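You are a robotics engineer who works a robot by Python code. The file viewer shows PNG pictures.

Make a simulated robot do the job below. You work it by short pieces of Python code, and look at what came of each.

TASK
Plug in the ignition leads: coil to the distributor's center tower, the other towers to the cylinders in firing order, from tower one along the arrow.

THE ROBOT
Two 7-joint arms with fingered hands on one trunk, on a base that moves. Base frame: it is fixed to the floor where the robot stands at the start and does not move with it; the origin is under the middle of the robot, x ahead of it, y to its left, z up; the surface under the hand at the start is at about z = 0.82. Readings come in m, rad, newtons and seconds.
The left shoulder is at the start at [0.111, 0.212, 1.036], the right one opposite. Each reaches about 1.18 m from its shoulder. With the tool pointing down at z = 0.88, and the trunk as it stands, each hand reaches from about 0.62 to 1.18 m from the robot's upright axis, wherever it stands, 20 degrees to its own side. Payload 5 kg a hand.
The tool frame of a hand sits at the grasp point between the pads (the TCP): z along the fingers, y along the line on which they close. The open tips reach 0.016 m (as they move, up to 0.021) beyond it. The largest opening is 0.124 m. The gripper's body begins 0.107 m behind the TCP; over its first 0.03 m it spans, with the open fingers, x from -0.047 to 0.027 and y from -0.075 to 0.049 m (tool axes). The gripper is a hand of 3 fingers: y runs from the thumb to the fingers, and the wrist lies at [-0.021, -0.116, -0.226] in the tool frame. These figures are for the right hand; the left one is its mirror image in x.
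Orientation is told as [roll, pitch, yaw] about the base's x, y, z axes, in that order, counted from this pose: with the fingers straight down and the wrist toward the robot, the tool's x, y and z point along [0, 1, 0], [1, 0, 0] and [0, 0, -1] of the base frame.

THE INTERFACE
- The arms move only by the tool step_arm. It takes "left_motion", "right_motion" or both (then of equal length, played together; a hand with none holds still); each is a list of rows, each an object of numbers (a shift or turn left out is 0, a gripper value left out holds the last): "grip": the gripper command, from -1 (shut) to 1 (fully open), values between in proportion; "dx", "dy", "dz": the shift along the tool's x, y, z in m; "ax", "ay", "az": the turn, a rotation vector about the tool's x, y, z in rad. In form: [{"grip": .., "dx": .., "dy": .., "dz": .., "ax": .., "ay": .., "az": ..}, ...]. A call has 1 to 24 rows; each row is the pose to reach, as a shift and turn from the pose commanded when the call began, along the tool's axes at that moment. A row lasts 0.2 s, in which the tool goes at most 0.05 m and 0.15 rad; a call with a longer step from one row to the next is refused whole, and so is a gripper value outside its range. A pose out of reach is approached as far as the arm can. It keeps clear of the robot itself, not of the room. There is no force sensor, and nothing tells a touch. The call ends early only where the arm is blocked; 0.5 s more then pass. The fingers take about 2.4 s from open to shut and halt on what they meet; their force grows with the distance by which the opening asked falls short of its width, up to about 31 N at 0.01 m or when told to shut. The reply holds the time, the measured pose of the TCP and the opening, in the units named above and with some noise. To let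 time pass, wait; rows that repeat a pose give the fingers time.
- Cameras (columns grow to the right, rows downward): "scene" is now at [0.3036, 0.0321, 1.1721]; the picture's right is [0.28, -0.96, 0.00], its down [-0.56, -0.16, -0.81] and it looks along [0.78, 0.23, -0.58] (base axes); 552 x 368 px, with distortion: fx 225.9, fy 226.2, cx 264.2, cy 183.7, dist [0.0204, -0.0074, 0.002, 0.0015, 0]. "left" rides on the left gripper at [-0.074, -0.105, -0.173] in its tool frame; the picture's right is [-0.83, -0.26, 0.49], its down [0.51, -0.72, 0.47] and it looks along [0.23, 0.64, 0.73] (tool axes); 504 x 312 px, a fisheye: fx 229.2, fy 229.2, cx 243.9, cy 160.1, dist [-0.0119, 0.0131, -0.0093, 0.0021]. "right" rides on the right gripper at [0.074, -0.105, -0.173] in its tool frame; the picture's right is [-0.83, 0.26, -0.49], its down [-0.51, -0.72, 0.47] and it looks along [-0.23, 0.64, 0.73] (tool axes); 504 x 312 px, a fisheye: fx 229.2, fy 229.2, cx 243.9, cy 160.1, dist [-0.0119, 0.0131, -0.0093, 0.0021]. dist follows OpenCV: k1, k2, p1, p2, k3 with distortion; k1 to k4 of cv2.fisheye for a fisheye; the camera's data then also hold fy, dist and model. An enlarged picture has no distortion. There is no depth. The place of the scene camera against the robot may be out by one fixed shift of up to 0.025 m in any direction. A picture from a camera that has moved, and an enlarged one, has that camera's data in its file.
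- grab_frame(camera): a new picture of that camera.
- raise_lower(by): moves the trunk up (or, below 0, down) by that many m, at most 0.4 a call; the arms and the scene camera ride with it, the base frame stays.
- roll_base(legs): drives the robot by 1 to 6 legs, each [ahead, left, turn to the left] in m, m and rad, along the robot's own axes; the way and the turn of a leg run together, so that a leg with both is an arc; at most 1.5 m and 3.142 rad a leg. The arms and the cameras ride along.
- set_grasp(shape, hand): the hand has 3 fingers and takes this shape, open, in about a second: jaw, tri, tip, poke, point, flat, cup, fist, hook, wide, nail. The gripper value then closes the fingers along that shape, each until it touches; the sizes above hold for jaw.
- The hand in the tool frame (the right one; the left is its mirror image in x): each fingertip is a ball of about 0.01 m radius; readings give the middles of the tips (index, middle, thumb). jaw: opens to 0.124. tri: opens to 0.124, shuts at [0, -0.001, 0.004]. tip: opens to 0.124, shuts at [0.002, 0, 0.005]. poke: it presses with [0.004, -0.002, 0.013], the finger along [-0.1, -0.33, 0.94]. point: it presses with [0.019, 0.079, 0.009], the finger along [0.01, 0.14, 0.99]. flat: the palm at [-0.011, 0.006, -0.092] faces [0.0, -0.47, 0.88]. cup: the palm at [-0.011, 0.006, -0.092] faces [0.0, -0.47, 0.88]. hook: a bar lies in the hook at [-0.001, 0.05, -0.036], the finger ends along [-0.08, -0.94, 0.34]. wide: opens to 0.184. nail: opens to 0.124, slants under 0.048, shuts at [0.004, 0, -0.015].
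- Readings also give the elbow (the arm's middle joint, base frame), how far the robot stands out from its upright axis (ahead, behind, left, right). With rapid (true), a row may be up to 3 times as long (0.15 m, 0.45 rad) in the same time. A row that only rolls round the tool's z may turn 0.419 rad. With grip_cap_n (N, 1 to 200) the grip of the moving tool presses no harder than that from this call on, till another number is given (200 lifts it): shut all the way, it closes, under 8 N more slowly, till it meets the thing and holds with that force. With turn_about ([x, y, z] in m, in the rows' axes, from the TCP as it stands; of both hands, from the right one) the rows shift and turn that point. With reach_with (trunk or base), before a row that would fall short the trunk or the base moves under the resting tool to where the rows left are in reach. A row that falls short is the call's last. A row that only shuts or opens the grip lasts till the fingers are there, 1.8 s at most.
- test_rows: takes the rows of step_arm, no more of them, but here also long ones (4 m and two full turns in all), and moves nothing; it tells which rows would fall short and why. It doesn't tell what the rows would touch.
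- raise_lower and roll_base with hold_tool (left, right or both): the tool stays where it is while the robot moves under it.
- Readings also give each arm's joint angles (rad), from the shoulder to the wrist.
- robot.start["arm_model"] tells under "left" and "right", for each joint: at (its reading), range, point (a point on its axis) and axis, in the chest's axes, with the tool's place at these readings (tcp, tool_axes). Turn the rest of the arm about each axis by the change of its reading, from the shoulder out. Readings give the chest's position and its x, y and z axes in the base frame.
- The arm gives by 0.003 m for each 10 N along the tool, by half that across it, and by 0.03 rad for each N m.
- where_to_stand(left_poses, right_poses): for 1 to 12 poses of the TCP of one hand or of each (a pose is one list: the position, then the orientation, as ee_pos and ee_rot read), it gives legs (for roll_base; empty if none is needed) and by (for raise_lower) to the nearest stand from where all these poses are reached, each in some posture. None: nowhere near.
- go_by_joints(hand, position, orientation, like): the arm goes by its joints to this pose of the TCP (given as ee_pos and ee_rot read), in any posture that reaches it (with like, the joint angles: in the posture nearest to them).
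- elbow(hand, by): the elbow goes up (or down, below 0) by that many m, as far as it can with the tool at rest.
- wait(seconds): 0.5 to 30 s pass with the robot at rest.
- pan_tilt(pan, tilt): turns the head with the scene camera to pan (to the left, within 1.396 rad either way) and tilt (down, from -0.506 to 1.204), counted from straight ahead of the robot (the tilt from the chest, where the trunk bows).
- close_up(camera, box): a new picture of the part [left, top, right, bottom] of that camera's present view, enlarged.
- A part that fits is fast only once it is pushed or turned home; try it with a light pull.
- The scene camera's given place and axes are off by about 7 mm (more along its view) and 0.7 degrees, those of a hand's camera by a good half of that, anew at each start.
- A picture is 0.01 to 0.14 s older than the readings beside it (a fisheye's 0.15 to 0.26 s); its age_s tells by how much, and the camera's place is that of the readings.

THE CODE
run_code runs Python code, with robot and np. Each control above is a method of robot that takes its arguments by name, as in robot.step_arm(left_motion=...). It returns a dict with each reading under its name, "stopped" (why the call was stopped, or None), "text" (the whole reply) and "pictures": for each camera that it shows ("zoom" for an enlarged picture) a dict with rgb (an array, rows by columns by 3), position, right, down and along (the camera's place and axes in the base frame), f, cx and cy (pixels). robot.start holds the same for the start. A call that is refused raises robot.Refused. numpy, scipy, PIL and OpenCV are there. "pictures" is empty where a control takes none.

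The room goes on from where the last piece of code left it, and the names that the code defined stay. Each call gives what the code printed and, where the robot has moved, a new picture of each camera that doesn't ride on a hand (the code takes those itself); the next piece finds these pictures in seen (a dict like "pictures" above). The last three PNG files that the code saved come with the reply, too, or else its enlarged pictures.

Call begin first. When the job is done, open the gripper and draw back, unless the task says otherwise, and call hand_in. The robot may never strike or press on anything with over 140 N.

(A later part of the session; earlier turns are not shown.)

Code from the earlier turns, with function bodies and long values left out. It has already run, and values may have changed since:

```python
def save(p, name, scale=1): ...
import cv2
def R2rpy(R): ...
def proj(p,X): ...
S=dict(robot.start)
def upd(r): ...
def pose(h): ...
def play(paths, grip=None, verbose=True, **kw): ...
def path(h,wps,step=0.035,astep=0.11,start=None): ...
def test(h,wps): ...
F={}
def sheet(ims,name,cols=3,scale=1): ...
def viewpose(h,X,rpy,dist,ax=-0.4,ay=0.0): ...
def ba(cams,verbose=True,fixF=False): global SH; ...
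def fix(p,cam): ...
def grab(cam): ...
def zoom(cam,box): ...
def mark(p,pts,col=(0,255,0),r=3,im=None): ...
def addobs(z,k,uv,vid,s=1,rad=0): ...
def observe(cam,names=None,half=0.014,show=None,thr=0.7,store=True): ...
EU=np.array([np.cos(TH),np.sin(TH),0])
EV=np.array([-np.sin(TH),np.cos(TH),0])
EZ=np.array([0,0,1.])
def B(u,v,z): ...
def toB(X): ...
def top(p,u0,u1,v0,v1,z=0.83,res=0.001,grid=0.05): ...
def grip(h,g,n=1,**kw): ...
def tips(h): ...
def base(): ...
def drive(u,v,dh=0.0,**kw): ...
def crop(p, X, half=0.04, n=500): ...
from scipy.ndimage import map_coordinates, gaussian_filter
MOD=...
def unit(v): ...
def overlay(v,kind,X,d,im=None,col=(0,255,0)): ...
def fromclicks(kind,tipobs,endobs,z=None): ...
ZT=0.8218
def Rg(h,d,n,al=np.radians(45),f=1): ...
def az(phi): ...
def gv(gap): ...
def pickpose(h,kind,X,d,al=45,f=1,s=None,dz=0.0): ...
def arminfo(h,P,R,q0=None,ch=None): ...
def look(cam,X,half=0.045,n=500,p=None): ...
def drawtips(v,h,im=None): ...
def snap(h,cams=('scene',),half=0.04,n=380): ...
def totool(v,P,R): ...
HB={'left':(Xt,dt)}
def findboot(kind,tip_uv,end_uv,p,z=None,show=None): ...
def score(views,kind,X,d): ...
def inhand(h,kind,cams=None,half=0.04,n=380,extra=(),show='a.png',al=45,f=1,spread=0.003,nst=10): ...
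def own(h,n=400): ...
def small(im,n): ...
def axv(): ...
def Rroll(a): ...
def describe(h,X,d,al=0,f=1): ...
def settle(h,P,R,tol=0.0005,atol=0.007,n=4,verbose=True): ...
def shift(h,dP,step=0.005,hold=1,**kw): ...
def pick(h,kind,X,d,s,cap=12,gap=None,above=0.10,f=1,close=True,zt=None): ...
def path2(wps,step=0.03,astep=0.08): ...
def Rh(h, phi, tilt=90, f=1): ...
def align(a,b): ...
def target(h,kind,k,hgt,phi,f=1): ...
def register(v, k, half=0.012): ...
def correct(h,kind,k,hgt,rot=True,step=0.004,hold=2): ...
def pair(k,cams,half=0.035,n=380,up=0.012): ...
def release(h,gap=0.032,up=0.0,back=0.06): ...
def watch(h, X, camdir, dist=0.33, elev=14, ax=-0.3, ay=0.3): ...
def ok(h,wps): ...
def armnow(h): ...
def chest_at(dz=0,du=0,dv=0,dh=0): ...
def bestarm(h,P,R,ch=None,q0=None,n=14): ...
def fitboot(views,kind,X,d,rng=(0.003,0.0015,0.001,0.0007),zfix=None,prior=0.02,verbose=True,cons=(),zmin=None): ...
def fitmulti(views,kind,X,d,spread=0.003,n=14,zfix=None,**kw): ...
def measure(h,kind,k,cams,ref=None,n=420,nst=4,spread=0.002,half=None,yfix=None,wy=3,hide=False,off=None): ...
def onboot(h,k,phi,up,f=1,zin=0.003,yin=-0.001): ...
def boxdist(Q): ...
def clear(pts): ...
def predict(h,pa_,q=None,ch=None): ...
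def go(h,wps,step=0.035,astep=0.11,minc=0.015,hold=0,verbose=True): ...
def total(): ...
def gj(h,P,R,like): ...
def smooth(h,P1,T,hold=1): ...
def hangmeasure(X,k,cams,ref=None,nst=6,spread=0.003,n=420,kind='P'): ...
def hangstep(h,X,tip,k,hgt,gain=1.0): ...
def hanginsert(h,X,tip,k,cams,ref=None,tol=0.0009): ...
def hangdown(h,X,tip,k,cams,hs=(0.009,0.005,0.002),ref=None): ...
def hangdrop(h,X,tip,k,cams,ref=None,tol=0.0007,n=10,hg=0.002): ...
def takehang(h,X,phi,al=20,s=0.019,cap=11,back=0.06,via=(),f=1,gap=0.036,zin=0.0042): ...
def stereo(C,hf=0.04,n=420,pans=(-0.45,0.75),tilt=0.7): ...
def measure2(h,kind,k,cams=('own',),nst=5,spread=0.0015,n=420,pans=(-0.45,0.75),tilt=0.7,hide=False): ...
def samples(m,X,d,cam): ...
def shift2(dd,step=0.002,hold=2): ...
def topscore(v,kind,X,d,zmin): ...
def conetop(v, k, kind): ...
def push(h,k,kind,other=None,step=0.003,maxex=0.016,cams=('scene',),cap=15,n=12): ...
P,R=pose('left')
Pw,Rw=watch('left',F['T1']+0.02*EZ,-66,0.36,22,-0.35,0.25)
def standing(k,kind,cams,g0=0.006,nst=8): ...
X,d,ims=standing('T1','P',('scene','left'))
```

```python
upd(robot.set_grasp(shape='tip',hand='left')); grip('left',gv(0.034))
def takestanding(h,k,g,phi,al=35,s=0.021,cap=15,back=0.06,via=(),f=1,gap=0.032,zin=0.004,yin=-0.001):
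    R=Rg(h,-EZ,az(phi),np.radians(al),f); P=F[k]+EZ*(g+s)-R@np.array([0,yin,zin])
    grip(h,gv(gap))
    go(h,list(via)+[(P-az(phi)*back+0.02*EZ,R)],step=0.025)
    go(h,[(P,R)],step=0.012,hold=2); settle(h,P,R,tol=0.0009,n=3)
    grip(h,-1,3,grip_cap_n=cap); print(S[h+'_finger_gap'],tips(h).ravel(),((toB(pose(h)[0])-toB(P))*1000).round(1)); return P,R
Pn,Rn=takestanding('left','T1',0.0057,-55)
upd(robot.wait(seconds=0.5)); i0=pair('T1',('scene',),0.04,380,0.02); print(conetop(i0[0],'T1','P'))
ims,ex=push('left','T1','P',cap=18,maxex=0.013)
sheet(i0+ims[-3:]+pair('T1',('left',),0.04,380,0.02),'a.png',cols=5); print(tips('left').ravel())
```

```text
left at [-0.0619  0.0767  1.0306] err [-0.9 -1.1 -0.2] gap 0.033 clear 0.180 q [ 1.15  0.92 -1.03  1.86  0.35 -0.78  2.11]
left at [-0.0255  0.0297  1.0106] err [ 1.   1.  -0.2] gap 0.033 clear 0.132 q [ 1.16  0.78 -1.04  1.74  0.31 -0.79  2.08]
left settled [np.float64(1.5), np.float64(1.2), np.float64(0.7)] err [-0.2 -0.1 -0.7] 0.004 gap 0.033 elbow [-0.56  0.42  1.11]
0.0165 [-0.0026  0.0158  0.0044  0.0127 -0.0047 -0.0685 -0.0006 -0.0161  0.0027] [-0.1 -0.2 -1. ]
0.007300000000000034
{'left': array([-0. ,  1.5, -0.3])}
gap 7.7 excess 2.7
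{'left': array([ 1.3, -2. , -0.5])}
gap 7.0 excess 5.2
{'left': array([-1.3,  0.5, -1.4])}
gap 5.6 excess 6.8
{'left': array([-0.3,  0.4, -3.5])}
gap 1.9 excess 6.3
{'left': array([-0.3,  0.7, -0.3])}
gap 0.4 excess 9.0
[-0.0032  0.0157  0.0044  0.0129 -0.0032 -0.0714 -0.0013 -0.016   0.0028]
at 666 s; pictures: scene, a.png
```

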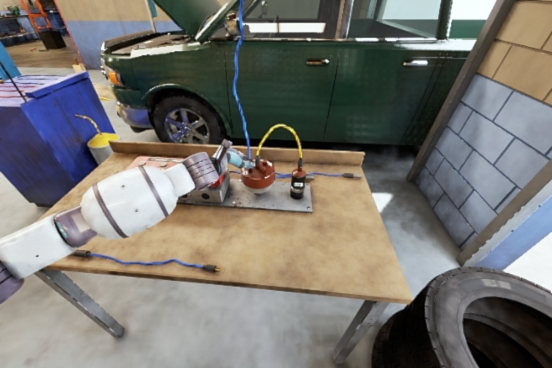

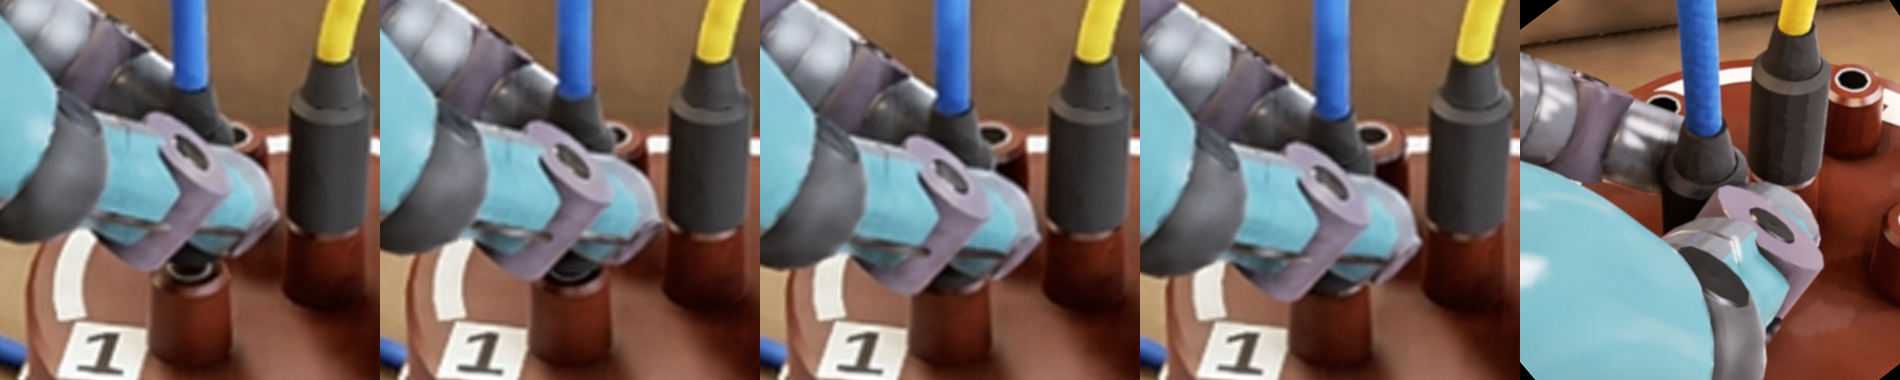

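```python
def pulltest(h,k,kind,ex,more=0.0025):
    shift2({h:-more*EZ},step=0.001); upd(robot.wait(seconds=0.5)); lk=lambda:pair(k,('scene',),0.04 if kind=='P' else 0.055,380,0.02 if kind=='P' else 0.035)[0]
    g0=conetop(lk(),k,kind)
    shift2({h:(ex+more-0.001)*EZ},step=0.003,hold=1); grip(h,-1,3,grip_cap_n=3); z0=pose(h)[0][2]
    shift2({h:0.006*EZ},step=0.0015); upd(robot.wait(seconds=0.5)); v=lk(); print('gap pressed',g0,'after pull',conetop(v,k,kind)); return v
v=pulltest('left','T1','P',ex)
release('left',0.032,up=0.0,back=0.06); Pw,Rw=watch('left',F['T1']+0.02*EZ,-66,0.36,22,-0.35,0.25)
go('left',[(Pw+0.02*EZ,Rw)],step=0.025); upd(robot.wait(seconds=0.6))
X,d,ims=standing('T1','P',('scene','left'),g0=0.0); sheet([v]+ims,'a.png'); print(S['right_finger_gap'])
```

```text
{'left': array([ 0.2,  0.4, -0.3])}
{'left': array([ 0.7, -1.4,  0.8])}
{'left': array([0.3, 0.1, 4.5])}
gap pressed 0.0005000000000000169 after pull 0.0011000000000000185
left at [-0.057   0.1966  1.0215] err [-0.4 -1.8 -0.7] gap 0.029 clear 0.097 q [ 1.11  0.98 -0.94  1.36  2.34 -0.58  0.2 ]
score 21.4 face vs socket [ 2.   0.2 -0.6] lean u -1.3 v 0.6
0.0146
at 678 s; pictures: scene, a.png
```

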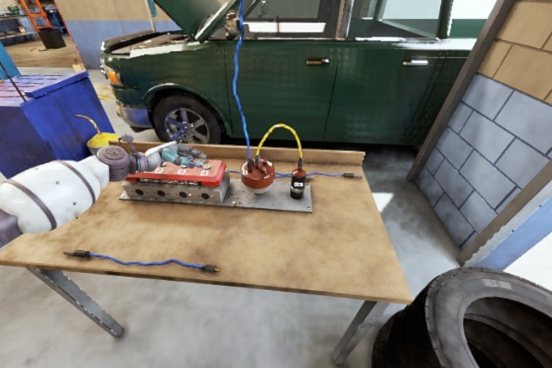

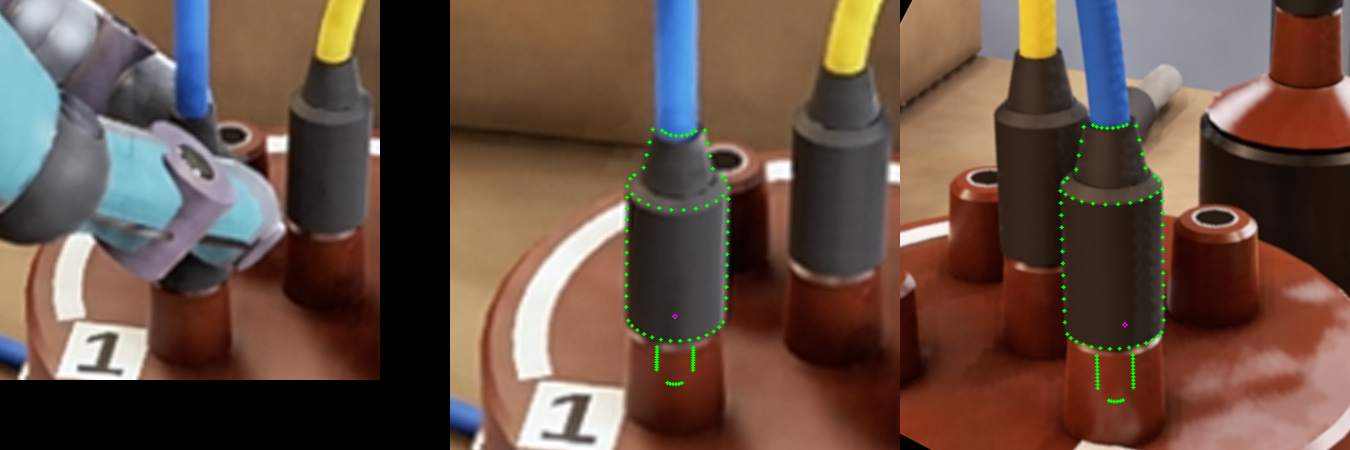

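```python
go('left',[(B(-0.15,0.28,1.12),None),(B(-0.33,0.30,1.17),Rh('left',-70,40))])
drive(-0.88,0.17,0,hold_tool='right'); print(toB(pose('right')[0]),S['right_finger_gap'],S['right_joint angles'])
wp=[(B(-0.03,0.07,1.6),Rh('right',125,-45)),(B(-0.03,0.10,1.50),Rh('right',95,5)),(B(-0.03,0.15,1.42),Rh('right',65,55)),(B(-0.03,0.22,1.35),Rh('right',45,90))]
print(test('right',wp)); print(predict('right',path('right',wp)))
save(own('right'),'a.png')
```

```text
left at [-0.3293  0.3025  1.1698] err [ 0.7  2.5 -0.2] gap 0.029 clear 0.433 q [ 1.04  1.85 -0.87  2.26  1.42 -0.45  1.24]
base [-0.8823  0.173  -0.003 ]
[-0.0225  0.0382  1.6501] 0.014 [2.436, 0.66, -1.593, 1.693, 0.661, -0.988, -0.311]
every row is in reach
right fingertips at the last pose, as now bent (base frame): [[0.801, 0.292, 1.364], [0.802, 0.292, 1.34], [0.77, 0.309, 1.352]]
(0.3117538454164472, np.float64(0.00013139823870053483), array([ 1.5286,  0.5125, -1.1483,  1.8926, -0.0719, -1.1576,  2.7892]))
at 687 s; pictures: scene, a.png
```

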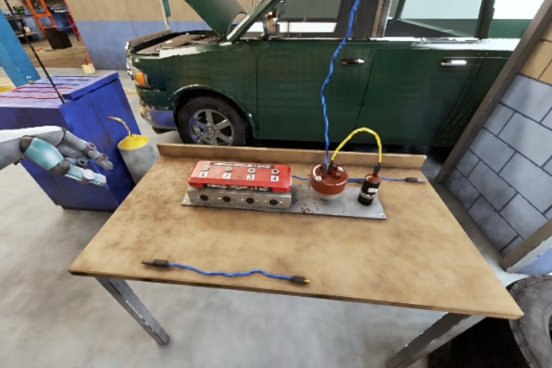

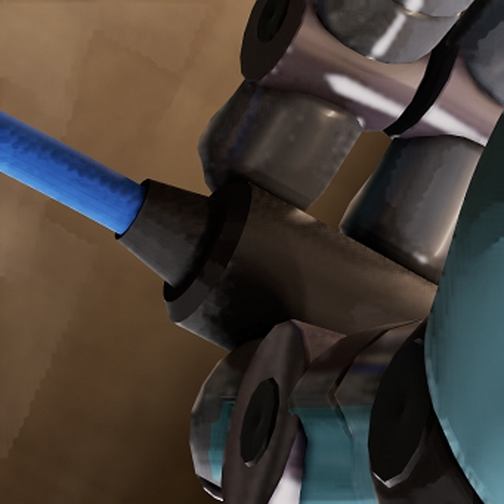

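```python
upd(robot.pan_tilt(pan=0.0,tilt=0.55))
go('right',wp,step=0.03,astep=0.09); upd(robot.wait(seconds=0.5))
sheet([own('right'),look('scene',B(0,0.15,1.2),0.32,504)],'a.png')
```

```text
right at [-0.0286  0.2224  1.3496] err [ 1.4  2.4 -0.4] gap 0.0143 clear 0.279 q [ 1.45  0.48 -1.05  1.89 -0.1  -1.15  2.7 ]
at 700 s; pictures: scene, a.png
```

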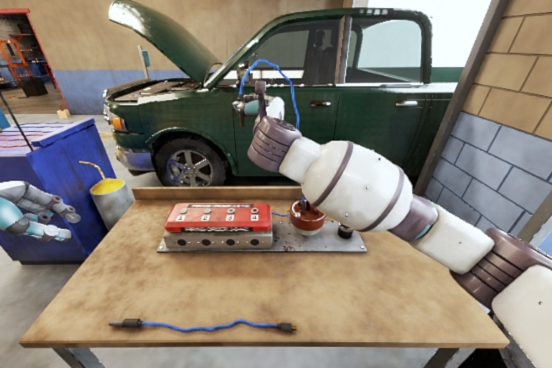

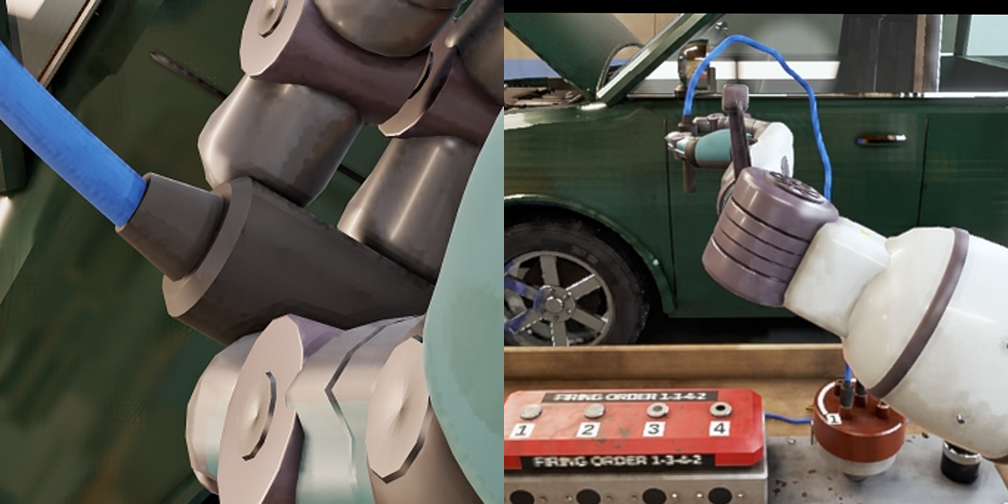

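```python
go('right',[(B(-0.03,0.33,1.22),Rh('right',50,90))])
drive(-0.90,0.55,0,hold_tool='right'); print(toB(pose('right')[0]),S['right_finger_gap'],toB(pose('left')[0]))
HB['right']=(np.array([-0.021,-0.003,0.0065]),unit([-1,0.01,0]))
for phi in(35,50,65):
    Pt,Rt=target('right','S','C1',-0.02,phi); print(phi,predict('right',path('right',[target('right','S','C1',0.04,phi),(Pt,Rt)])))
Pw,Rw=watch('left',F['C1']+0.04*EZ,-70,0.40,20,-0.35,0.2); print(toB(Pw),predict('left',path('left',[(Pw,Rw)])))
```

```text
right at [-0.0284  0.3281  1.2186] err [ 1.6 -1.9 -1.4] gap 0.014 clear 0.169 q [ 1.18  0.25 -0.98  1.74 -0.35 -0.97  2.63]
base [-0.8945  0.5468 -0.01  ]
[-0.028   0.3227  1.2183] 0.0148 [-0.335   0.9445  1.1709]
35 (0.07213173155794184, np.float64(0.00013780574404412862), array([ 0.8006,  0.3859, -0.7276,  1.5754, -0.788 , -0.712 ,  2.9243]))
50 (0.07448424170455324, np.float64(0.00016990961709152113), array([ 0.796 ,  0.4418, -0.6575,  1.539 , -0.591 , -0.3586,  2.7836]))
65 (0.044980929177275725, np.float64(9.762751289540162e-05), array([ 0.9046,  0.5417, -0.7612,  1.4313, -0.2595, -0.0475,  2.6111]))
[-0.0405  0.6789  1.0006] (0.18424797492566675, np.float64(0.00015764712414211859), array([ 1.0575,  0.7047, -0.7808,  1.3434,  1.9458, -0.6315,  0.4152]))
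at 710 s; pictures: scene
```

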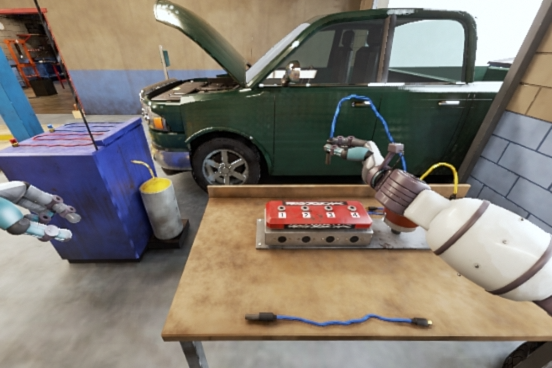

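```python
go('left',[(Pw+0.1*EZ+0.08*EV,Rw),(Pw,Rw)])
go('right',[target('right','S','C1',0.07,35),target('right','S','C1',0.018,35)],step=0.02,hold=2)
upd(robot.pan_tilt(pan=0.1,tilt=0.65)); upd(robot.wait(seconds=0.6))
tip,d,ims=measure('right','S','C1',('scene','left'),nst=8,n=500,spread=0.003)
sheet(ims,'a.png')
```

```text
left at [-0.0421  0.6789  0.9986] err [-1.6 -0.1 -2. ] gap 0.029 clear 0.184 q [ 1.06  0.71 -0.79  1.34  1.96 -0.63  0.41]
right at [-0.0068  0.4643  1.033 ] err [-2.8  0.4 -2.3] gap 0.0132 clear 0.080 q [ 0.71  0.26 -0.51  1.63 -0.69 -0.62  2.61]
[C1 0.92 0.1mm] [C1 0.91 0.8mm] score 22.5 tip vs socket (u,v,z) mm [-2.7 -0.4 15.8] lean u -0.2 v 0.2 deg
in hand: face x -21.1; axis y,z at index (-2.2,6.1) middle (-2.1,6.0); tilt y 0.2 z -0.0 deg; gap 13.8
at 719 s; pictures: scene, a.png
```

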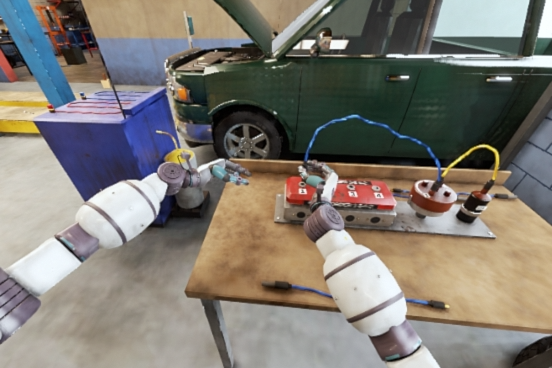

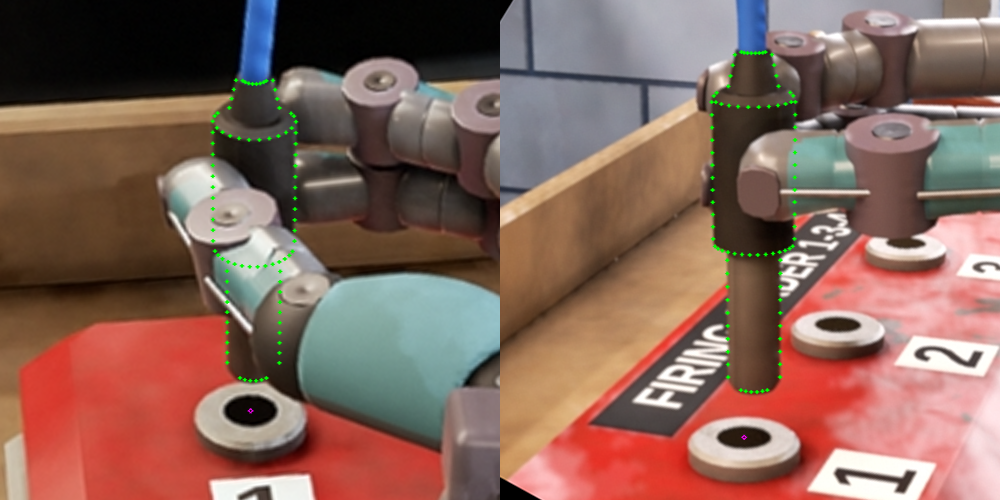

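```python
def centre(h,kind,k,tip,meas,hgt=0.003,tol=0.0009,n=6,other=None):
    ims=[]
    for it in range(n):
        e=F[k]-tip
        if it and np.linalg.norm(e[:2])<tol and -hgt-0.003<e[2]<0: return tip,ims,True
        g=1.0 if it==0 else 0.6; c=np.r_[e[:2]*g,(e[2]+hgt)*g]
        shift(h,c,step=0.004,hold=2); upd(robot.wait(seconds=0.5)); tip,d,ims=meas()
    e=F[k]-tip
    return tip,ims,np.linalg.norm(e[:2])<tol*1.4
tip,ims,good=centre('right','S','C1',tip,lambda:measure('right','S','C1',('scene','left'),nst=3))
if good:
    e=F['C1']-tip; shift2(dict(right=np.r_[e[:2]*0.5,e[2]-0.012]),step=0.003); upd(robot.wait(seconds=0.5)); ims+=pair('C1',('scene','left'),0.055,420,0.04)
sheet(ims,'a.png',cols=4)
```

```text
[C1 0.63 0.8mm] [C1 0.78 0.5mm] score 21.7 tip vs socket (u,v,z) mm [ 1.8 -2.   3.5] lean u -0.4 v 0.1 deg
in hand: face x -20.3; axis y,z at index (-1.5,5.9) middle (-1.5,5.7); tilt y 0.1 z -0.3 deg; gap 13.8
[C1 0.56 1.3mm] [C1 0.75 1.0mm] score 22.0 tip vs socket (u,v,z) mm [ 0.5 -0.8  3.8] lean u -0.4 v 0.3 deg
in hand: face x -20.4; axis y,z at index (-1.1,4.8) middle (-1.1,4.7); tilt y 0.0 z -0.2 deg; gap 13.8
[C1 0.51 1.1mm] [C1 0.73 1.2mm] score 20.2 tip vs socket (u,v,z) mm [0.3 1.1 3.9] lean u -0.4 v 0.5 deg
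in hand: face x -21.2; axis y,z at index (-1.6,5.9) middle (-1.6,5.8); tilt y -0.2 z -0.0 deg; gap 13.8
[C1 0.53 1.2mm] [C1 0.70 1.0mm] score 20.3 tip vs socket (u,v,z) mm [ 1.  -0.   2.4] lean u -0.3 v 0.4 deg
in hand: face x -22.2; axis y,z at index (-2.1,5.5) middle (-2.1,5.4); tilt y -0.0 z -0.1 deg; gap 13.8
[C1 0.54 1.8mm] [C1 0.72 1.2mm] score 21.1 tip vs socket (u,v,z) mm [-0.7 -0.1  3.6] lean u -0.2 v 0.4 deg
in hand: face x -19.9; axis y,z at index (-0.6,6.6) middle (-0.6,6.7); tilt y -0.0 z 0.1 deg; gap 13.8
{'right': array([ 0.6, -0.7, -7.3])}
at 728 s; pictures: scene, a.png
```

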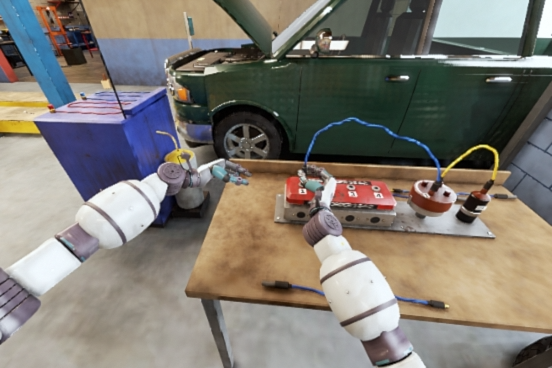

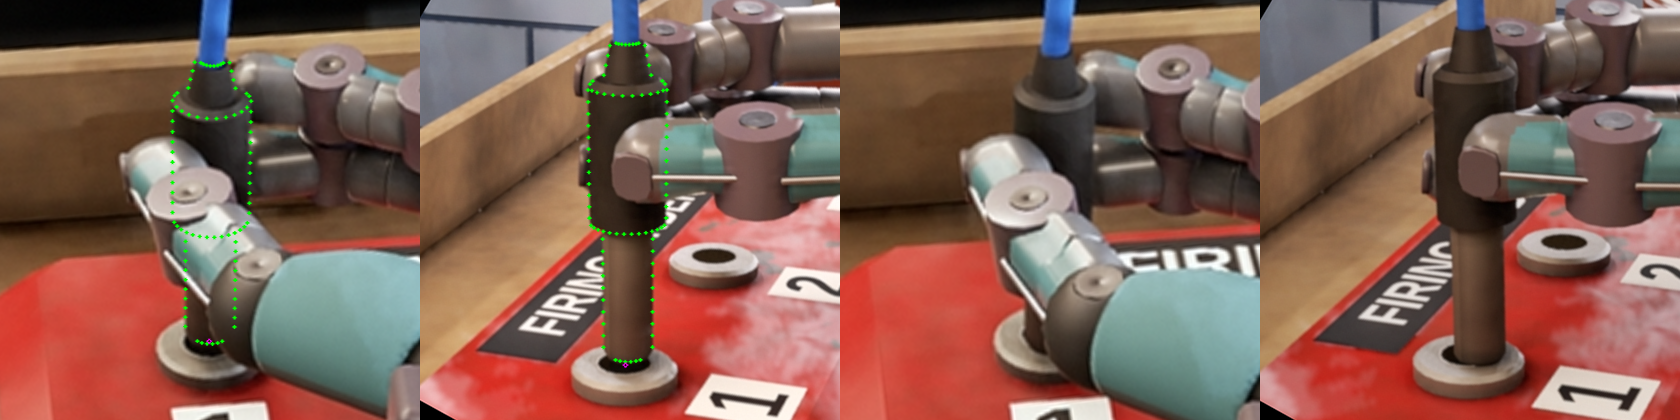

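```python
shift2(dict(right=0.015*EZ),step=0.003); upd(robot.wait(seconds=0.5))
meas=lambda:measure('right','S','C1',('scene','left'),ref=(None,'C2'),nst=4)
tip,d,ims=meas()
if np.hypot(d[0],d[1])>0.025: correct('right','S','C1',0.003); upd(robot.wait(seconds=0.5)); tip,d,ims=meas()
tip,ims,good=centre('right','S','C1',tip,meas,hgt=0.0015,tol=0.0008)
print(good,toB(pose('right')[0]))
if good:
    e=F['C1']-tip; shift2(dict(right=np.r_[e[:2]*0.3,e[2]-0.005]),step=0.0007); upd(robot.wait(seconds=0.5)); ims+=pair('C1',('scene','left'),0.055,420,0.04)
sheet(ims,'a.png',cols=4)
```

```text
{'right': array([0.4, 0.5, 6.4])}
[C2 0.91 0.7mm] score 15.7 tip vs socket (u,v,z) mm [ 1.  -0.7  3.9] lean u 2.4 v -0.4 deg
in hand: face x -18.9; axis y,z at index (-2.6,4.8) middle (-1.7,5.5); tilt y 2.0 z 1.6 deg; gap 14.4
by readings: tip [-0.2  0.5  3.4] lean -0.3 0.2
[C2 0.91 0.5mm] score 21.6 tip vs socket (u,v,z) mm [-0.6 -4.   2.8] lean u -0.2 v -3.3 deg
in hand: face x -19.3; axis y,z at index (-3.0,4.3) middle (-0.8,4.2); tilt y 5.0 z -0.2 deg; gap 15.3
[C2 0.91 0.7mm] score 21.7 tip vs socket (u,v,z) mm [ 0.6 -0.1  1.2] lean u -0.2 v -3.4 deg
in hand: face x -19.6; axis y,z at index (-2.9,4.5) middle (-0.7,4.4); tilt y 5.1 z -0.3 deg; gap 15.3
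True [-0.0024  0.4695  1.0172]
{'right': array([ 0.1, -1.9, -4.3])}
at 737 s; pictures: scene, a.png
```

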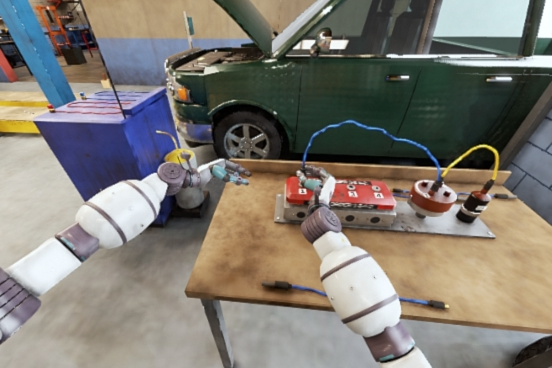

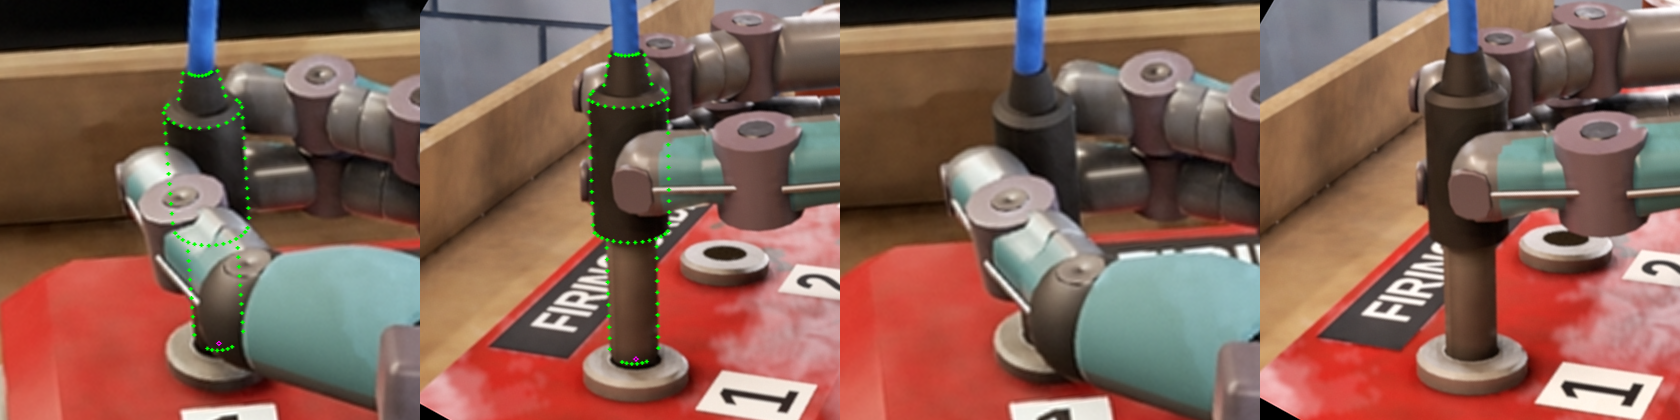

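```python
def straighten(h,kind,k,down,step=0.0012):
    P,R=pose(h); Xt,dt=HB[h]; Rn=align(R@dt,-EZ)@R; X=P+R@Xt
    Xn=np.r_[F[k][:2],X[2]-down]; pa_=path(h,[(Xn-Rn@Xt,Rn)],step=step,astep=0.012); play({h:pa_+[pa_[-1]]*2},verbose=False); print('down %.1f'%((P[2]-pose(h)[0][2])*1000))
meas=lambda:measure('right','S','C1',('scene','left'),ref=(None,'C2'),nst=4,hide=True)
tip,d,ims=meas(); straighten('right','S','C1',0.005); upd(robot.wait(seconds=0.5))
tip,d,ims=meas(); straighten('right','S','C1',0.012); upd(robot.wait(seconds=0.5))
tip,d,ims2=meas(); sheet(ims+ims2,'a.png',cols=4); print(armnow('right'))
```

```text
[C2 0.83 0.8mm] score 21.5 tip vs socket (u,v,z) mm [ 0.7 -1.3 -4.7] lean u 0.3 v -4.1 deg
in hand: face x -21.3; axis y,z at index (-4.7,5.0) middle (-2.1,4.8); tilt y 5.8 z -0.5 deg; gap 15.3
down 6.8
[C2 0.72 1.8mm] score 19.1 tip vs socket (u,v,z) mm [-2.7  0.7 -9.2] lean u -1.0 v 0.3 deg
in hand: face x -19.3; axis y,z at index (-5.9,3.9) middle (-3.6,3.4); tilt y 5.0 z -1.1 deg; gap 15.5
down 10.2
[C2 -0.11 2.8mm] score 19.4 tip vs socket (u,v,z) mm [ -0.8   0.5 -20. ] lean u -1.5 v 0.9 deg
in hand: face x -19.7; axis y,z at index (-3.9,4.2) middle (-2.4,3.4); tilt y 3.5 z -1.8 deg; gap 15.8
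0.05919508719883357
at 742 s; pictures: scene, a.png
```

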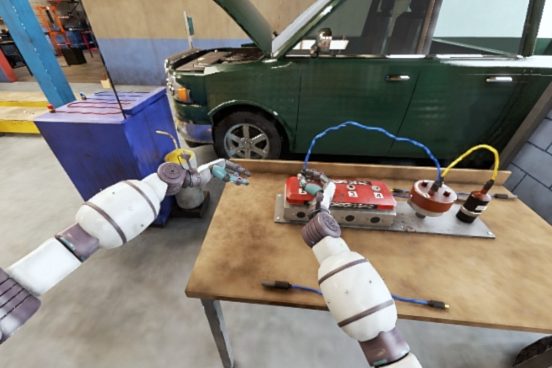

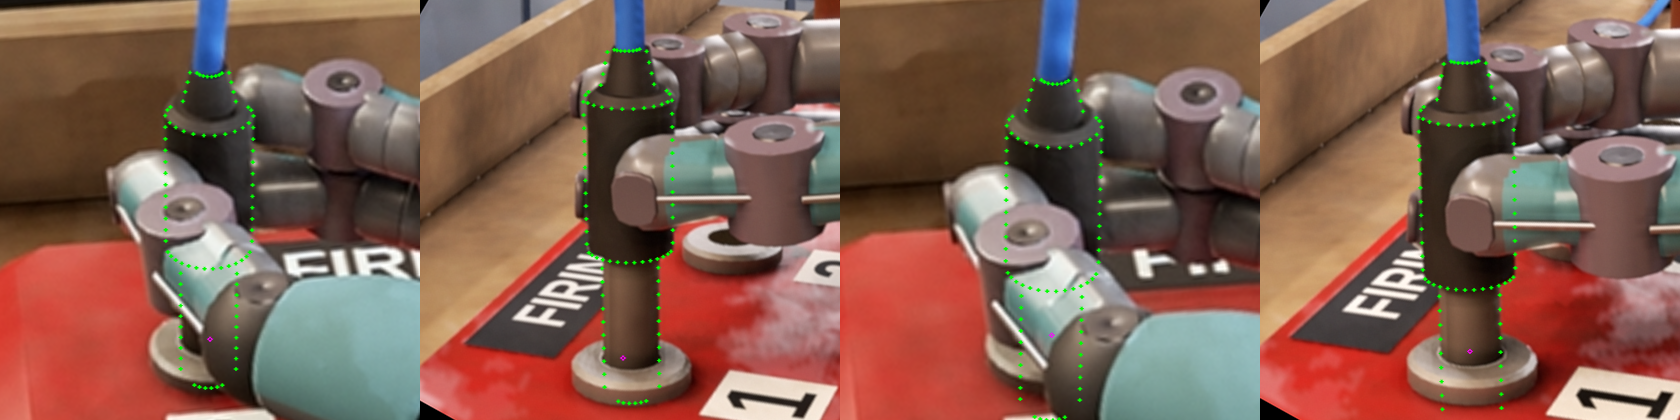

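```python
o=shift2(dict(right=-0.012*EZ-0.0005*EU),step=0.0015); upd(robot.wait(seconds=0.5))
v=pair('C1',('scene','left'),0.055,420,0.035); print(conetop(v[0],'C1','S'),conetop(v[1],'C1','S'))
grip('right',gv(0.036),2); P,R=pose('right')
go('right',[(P+0.012*EZ-az(35)*0.02,R),(P+0.05*EZ-az(35)*0.07,Rg('right',-EZ,az(35),np.radians(20)))],step=0.02); upd(robot.wait(seconds=0.5))
X,d,ims=standing('C1','S',('scene','left'),g0=0.009); sheet(v+ims,'a.png',cols=4)
```

```text
{'right': array([-1.4, -0.8, -6.4])}
0.014800000000000054 0.01610000000000006
right at [-0.0597  0.4226  1.0314] err [ 1.1 -1.6 -2.7] gap 0.037 clear 0.142 q [ 0.75  0.47 -0.6   1.88 -0.26 -1.    2.25]
score 12.0 face vs socket [ 1.1 -0.6  9.7] lean u -0.3 v 0.5
at 749 s; pictures: scene, a.png
```

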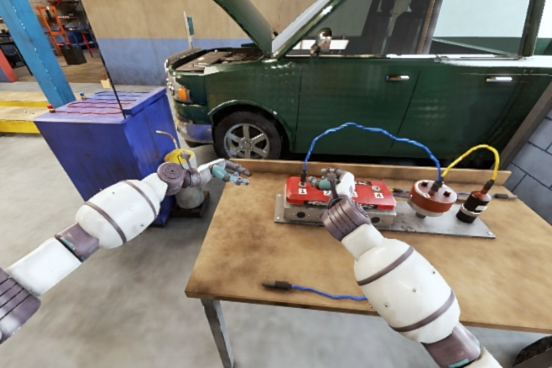

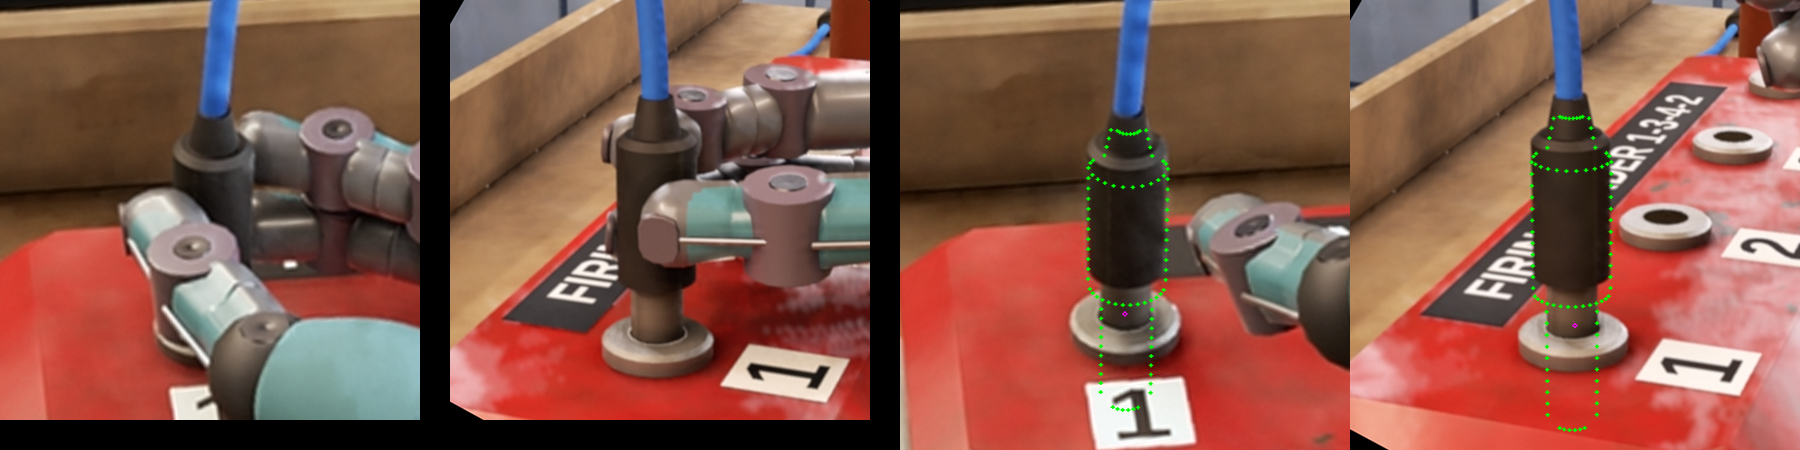

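```python
upd(robot.set_grasp(shape='tip',hand='right')); grip('right',gv(0.036))
Pn,Rn=takestanding('right','C1',0.015,35,al=30,s=0.028,gap=0.036,back=0.05)
ims,ex=push('right','C1','S',cap=18,maxex=0.014,step=0.004,cams=('left',))
sheet(ims[-3:]+pair('C1',('scene',),0.055,380,0.035),'a.png',cols=5); print(tips('right').ravel())
```

```text
right at [-0.044   0.4371  1.0214] err [-0.2 -1.6 -0.5] gap 0.0375 clear 0.148 q [ 0.86  0.44 -0.65  1.83 -0.13 -1.16  2.09]
right at [-0.002   0.468   1.0009] err [ 0.8  0.6 -1. ] gap 0.0375 clear 0.125 q [ 0.92  0.36 -0.69  1.68 -0.17 -1.11  2.12]
right settled [np.float64(1.4), np.float64(1.4), np.float64(2.8)] err [ 0.2 -0.1  0.6] 0.004 gap 0.0375 elbow [-0.57  0.18  0.97]
0.0178 [ 0.0031  0.0171  0.0048 -0.0114 -0.004  -0.065  -0.0002 -0.0181  0.0027] [ 0.  -0.2  0.2]
{'right': array([-0.6,  0.4, -2.7])}
gap -3.7 excess 1.3
[ 0.0044  0.0168  0.0046 -0.0121 -0.003  -0.0718  0.0014 -0.0183  0.0023]
at 761 s; pictures: scene, a.png
```

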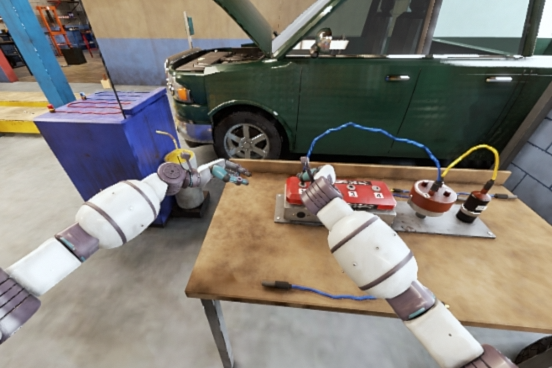

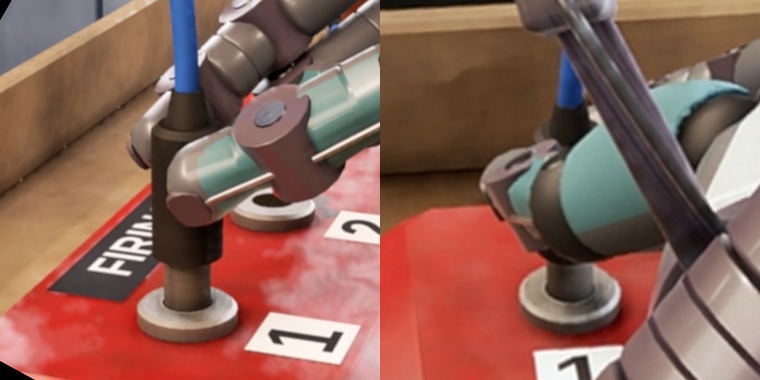

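```python
def conetop(v,k,kind):
    m=MOD[kind]; vw=F[k]-v['position']; vh=unit([vw[0],vw[1],0]); w=np.cross(vh,EZ); hs=np.arange(-0.006,m['pl']+0.012,0.0001); best=None
    for off_ in np.arange(-0.004,0.0041,0.001):
        uv=proj(v,F[k]+(m['c1']+hs)[:,None]*EZ-vh*0.0035+w*off_); px=np.stack([map_coordinates(v['rgb'][...,c].astype(float),[uv[:,1],uv[:,0]],order=1,mode='nearest') for c in range(3)],1)
        sat=px[:,2]-px[:,0] if k not in('TC','CO') else px[:,0]-px[:,2]; i=np.argmax((sat>0.5*sat.max())&(sat>40))
        if i>0 and (best is None or hs[i]<best): best=hs[i]
    return best
ims,ex=push('right','C1','S',cap=18,maxex=0.013,step=0.004,cams=('left',)); ex+=0.0013
sheet(ims[-3:]+pair('C1',('scene',),0.055,380,0.035),'a.png',cols=5); print(tips('right').ravel())
```

```text
{'right': array([-0.3,  0.5,  0.4])}
gap 16.0 excess 4.4
{'right': array([ 0.5, -1.4,  0.6])}
gap 15.4 excess 9.0
{'right': array([ 0.3,  1. , -7. ])}
gap 8.0 excess 6.0
{'right': array([-0.8,  0.6, -3.3])}
gap 3.9 excess 6.6
{'right': array([ 0.7, -0.8, -4.8])}
gap 0.5 excess 5.8
[ 0.0047  0.0162  0.0046 -0.0121 -0.003  -0.0718  0.0022 -0.0181  0.0036]
at 770 s; pictures: scene, a.png
```

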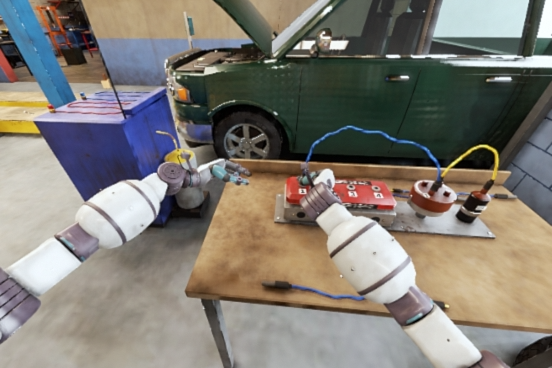

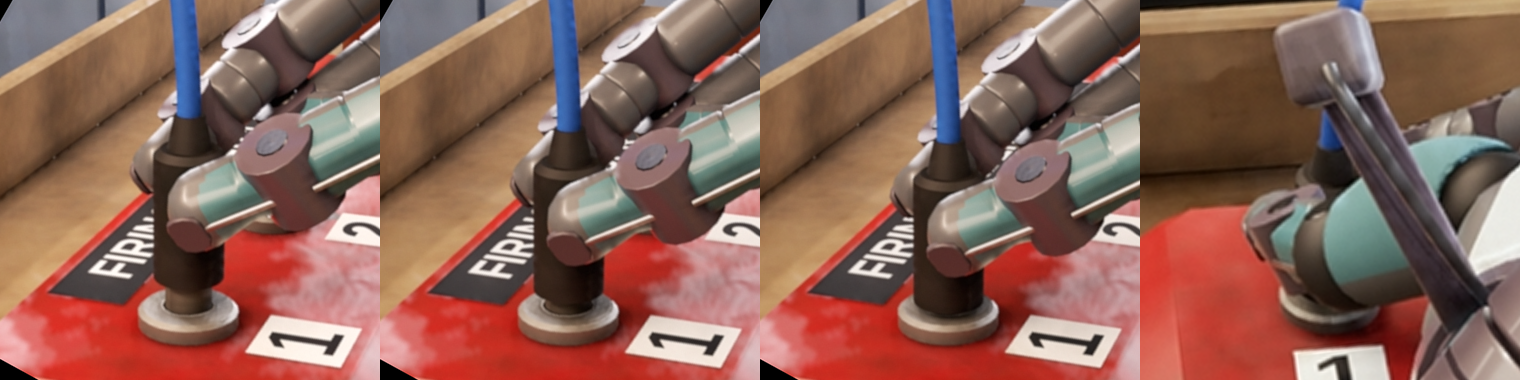

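```python
def pulltest(h,k,kind,ex,more=0.004,cam='scene'):
    o=shift2({h:-more*EZ},step=0.001); upd(robot.wait(seconds=0.5)); lk=lambda:pair(k,(cam,),0.04 if kind=='P' else 0.055,380,0.02 if kind=='P' else 0.035)[0]
    g0=conetop(lk(),k,kind); ex=ex+more+o[h][2]/1000
    shift2({h:(ex-0.001)*EZ},step=0.003,hold=1); grip(h,-1,3,grip_cap_n=3)
    shift2({h:0.006*EZ},step=0.0015); upd(robot.wait(seconds=0.5)); v=lk(); print('gap pressed',g0,'after pull',conetop(v,k,kind)); return v
v=pulltest('right','C1','S',ex,more=0.005,cam='left')
release('right',0.036,up=0.0,back=0.07); go('right',[(B(-0.2,0.25,1.12),Rh('right',60,50))]); upd(robot.wait(seconds=0.6))
X,d,ims=standing('C1','S',('scene','left'),g0=0.0); sheet([v]+ims+[look('scene',B(0,0.17,1.0),0.4,450)],'a.png',cols=4)
```

```text
{'right': array([-0.8, -0.2, -1.7])}
{'right': array([1.1, 2.2, 2.1])}
{'right': array([ 0.1, -1. ,  1.6])}
gap pressed -0.0014999999999999883 after pull -0.0010999999999999873
right at [-0.2009  0.2517  1.1195] err [-0.9  1.7 -0.5] gap 0.0377 clear 0.340 q [ 0.77  1.22 -0.49  2.15  0.79 -0.82  1.71]
score 23.1 face vs socket [ 2.  -0.3 -1.5] lean u -0.2 v 0.3
at 782 s; pictures: scene, a.png
```

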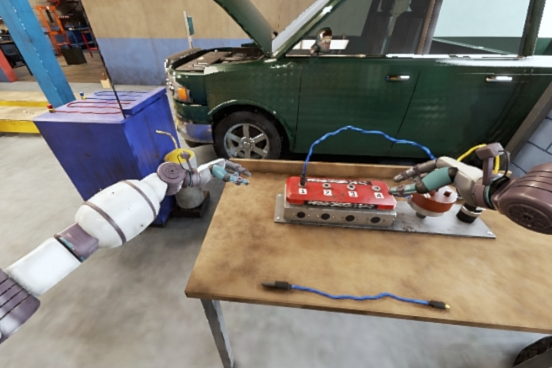

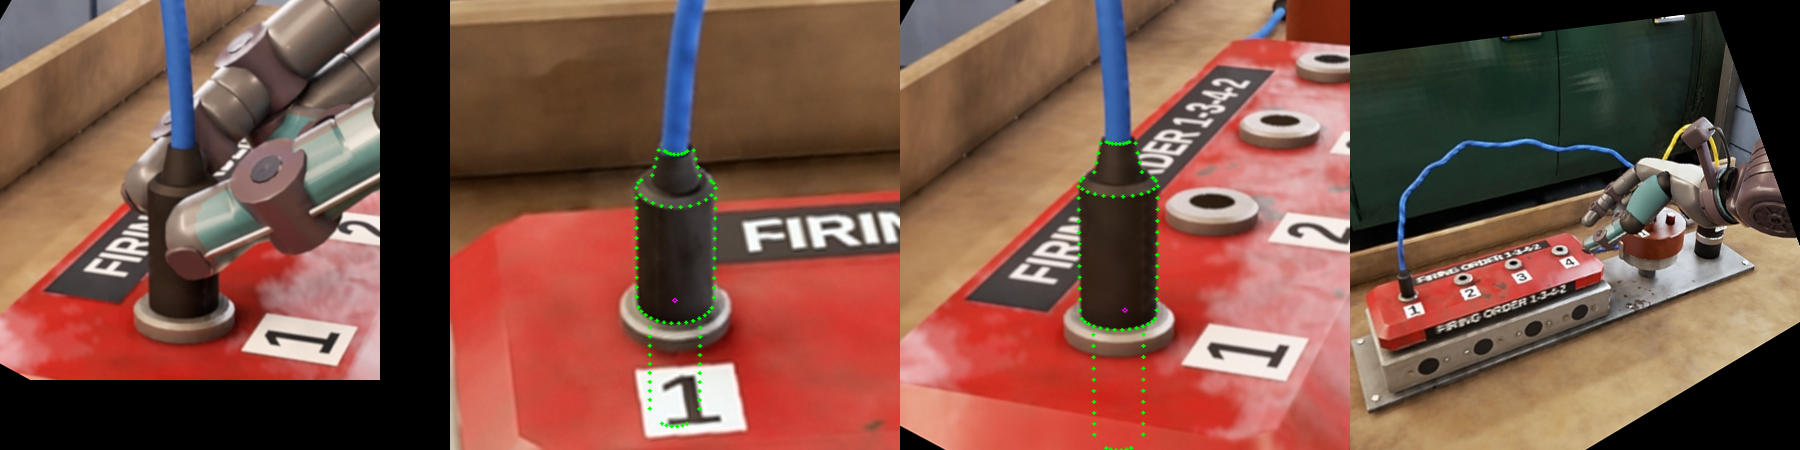

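```python
go('left',[(B(-0.2,0.75,1.1),None),(B(-0.32,0.80,1.2),Rh('left',-70,40))])
go('right',[(B(-0.32,0.25,1.22),Rh('right',75,30))])
drive(-0.88,-0.17,0); upd(robot.raise_lower(by=-0.12)); drive(-0.80,-0.17,0)
print(toB(pose('left')[0]),toB(pose('right')[0]),S['chest position'],S['stands out'],armnow('left'),armnow('right'))
upd(robot.pan_tilt(pan=0.0,tilt=0.6)); upd(robot.wait(seconds=0.5))
v3=look('scene',B(0.14,-0.3,0.83),0.22,700); save(v3,'a.png')
```

```text
left at [-0.3192  0.7968  1.199 ] err [ 0.8 -3.2 -1. ] gap 0.029 clear 0.468 q [ 1.13  1.5  -0.72  2.41  1.08 -0.91  1.65]
right at [-0.3209  0.2517  1.2215] err [-0.9  1.7  1.5] gap 0.0377 clear 0.498 q [ 1.01  1.41 -0.44  2.32  1.26 -1.15  1.31]
base [-0.8794 -0.1711 -0.01  ]
base [-0.8017 -0.1729 -0.009 ]
[-0.225   0.0834  1.0803] [-0.2261 -0.4663  1.1026] [0.2144, -0.2703, 1.2081] [0.633, 0.274, 0.774, 0.773] 0.33359574127778546 0.39153504048105914
at 799 s; pictures: scene, a.png
```

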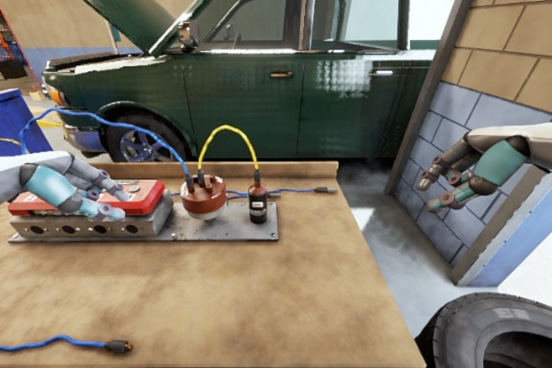

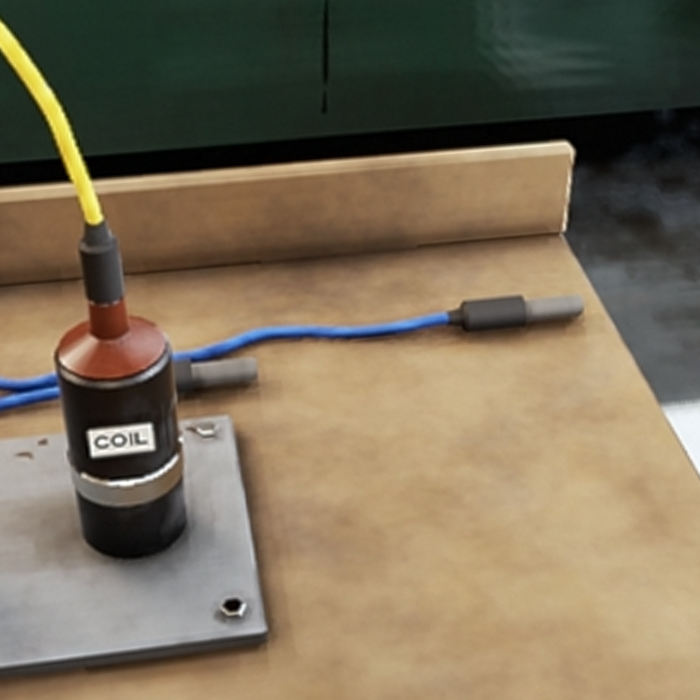

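```python
show=[]
ES=findboot('S',(582,306),(449,318),v3,show=show)
Rp=Rg('right',unit([ES[1][0],ES[1][1],0]),-EZ,0.0); Pp=ES[0]-ES[1]*0.021; Pp[2]=ZT+0.0142
wp=[(Pp+0.2*EZ,Rp),(Pp,Rp)]; print(test('right',wp)); print(predict('right',path('right',wp)))
upd(robot.set_grasp(shape='tri',hand='right')); grip('right',gv(0.035))
go('right',[(Pp+0.2*EZ,Rp),(Pp+0.11*EZ,Rp)])
upd(robot.wait(seconds=0.6)); vr=look('right',ES[0],0.06); vs=look('scene',ES[0],0.06)
X2,d2=fitmulti([vr,vs],'S',*ES,0.002,4); print((toB(X2)-toB(ES[0]))*1000,d2-ES[1])
sheet(show+[overlay(vr,'S',*ES)],'a.png')
```

```text
fit n 82 inl 82 med 0.09 mm
boot [ 0.1588 -0.4174  0.8323] az -89.9
every row is in reach
right fingertips at the last pose, as now bent (base frame): [[1.164, -0.239, 0.831], [1.137, -0.261, 0.893], [1.109, -0.256, 0.833]]
(0.13820854882151526, np.float64(0.00010747969689258516), array([ 1.5443,  0.5471, -0.8875,  1.2996,  0.6838, -1.2061,  0.5547]))
right at [ 0.1594 -0.3954  0.9441] err [ 0.6  1.  -1.9] gap 0.0343 clear 0.195 q [ 1.66  0.56 -0.87  1.34  0.75 -1.35  0.55]
score 23.1 [ 0.4505 -0.4093 -0.1521] [-0.0015 -0.0004  0.0035]
at 807 s; pictures: scene, a.png
```

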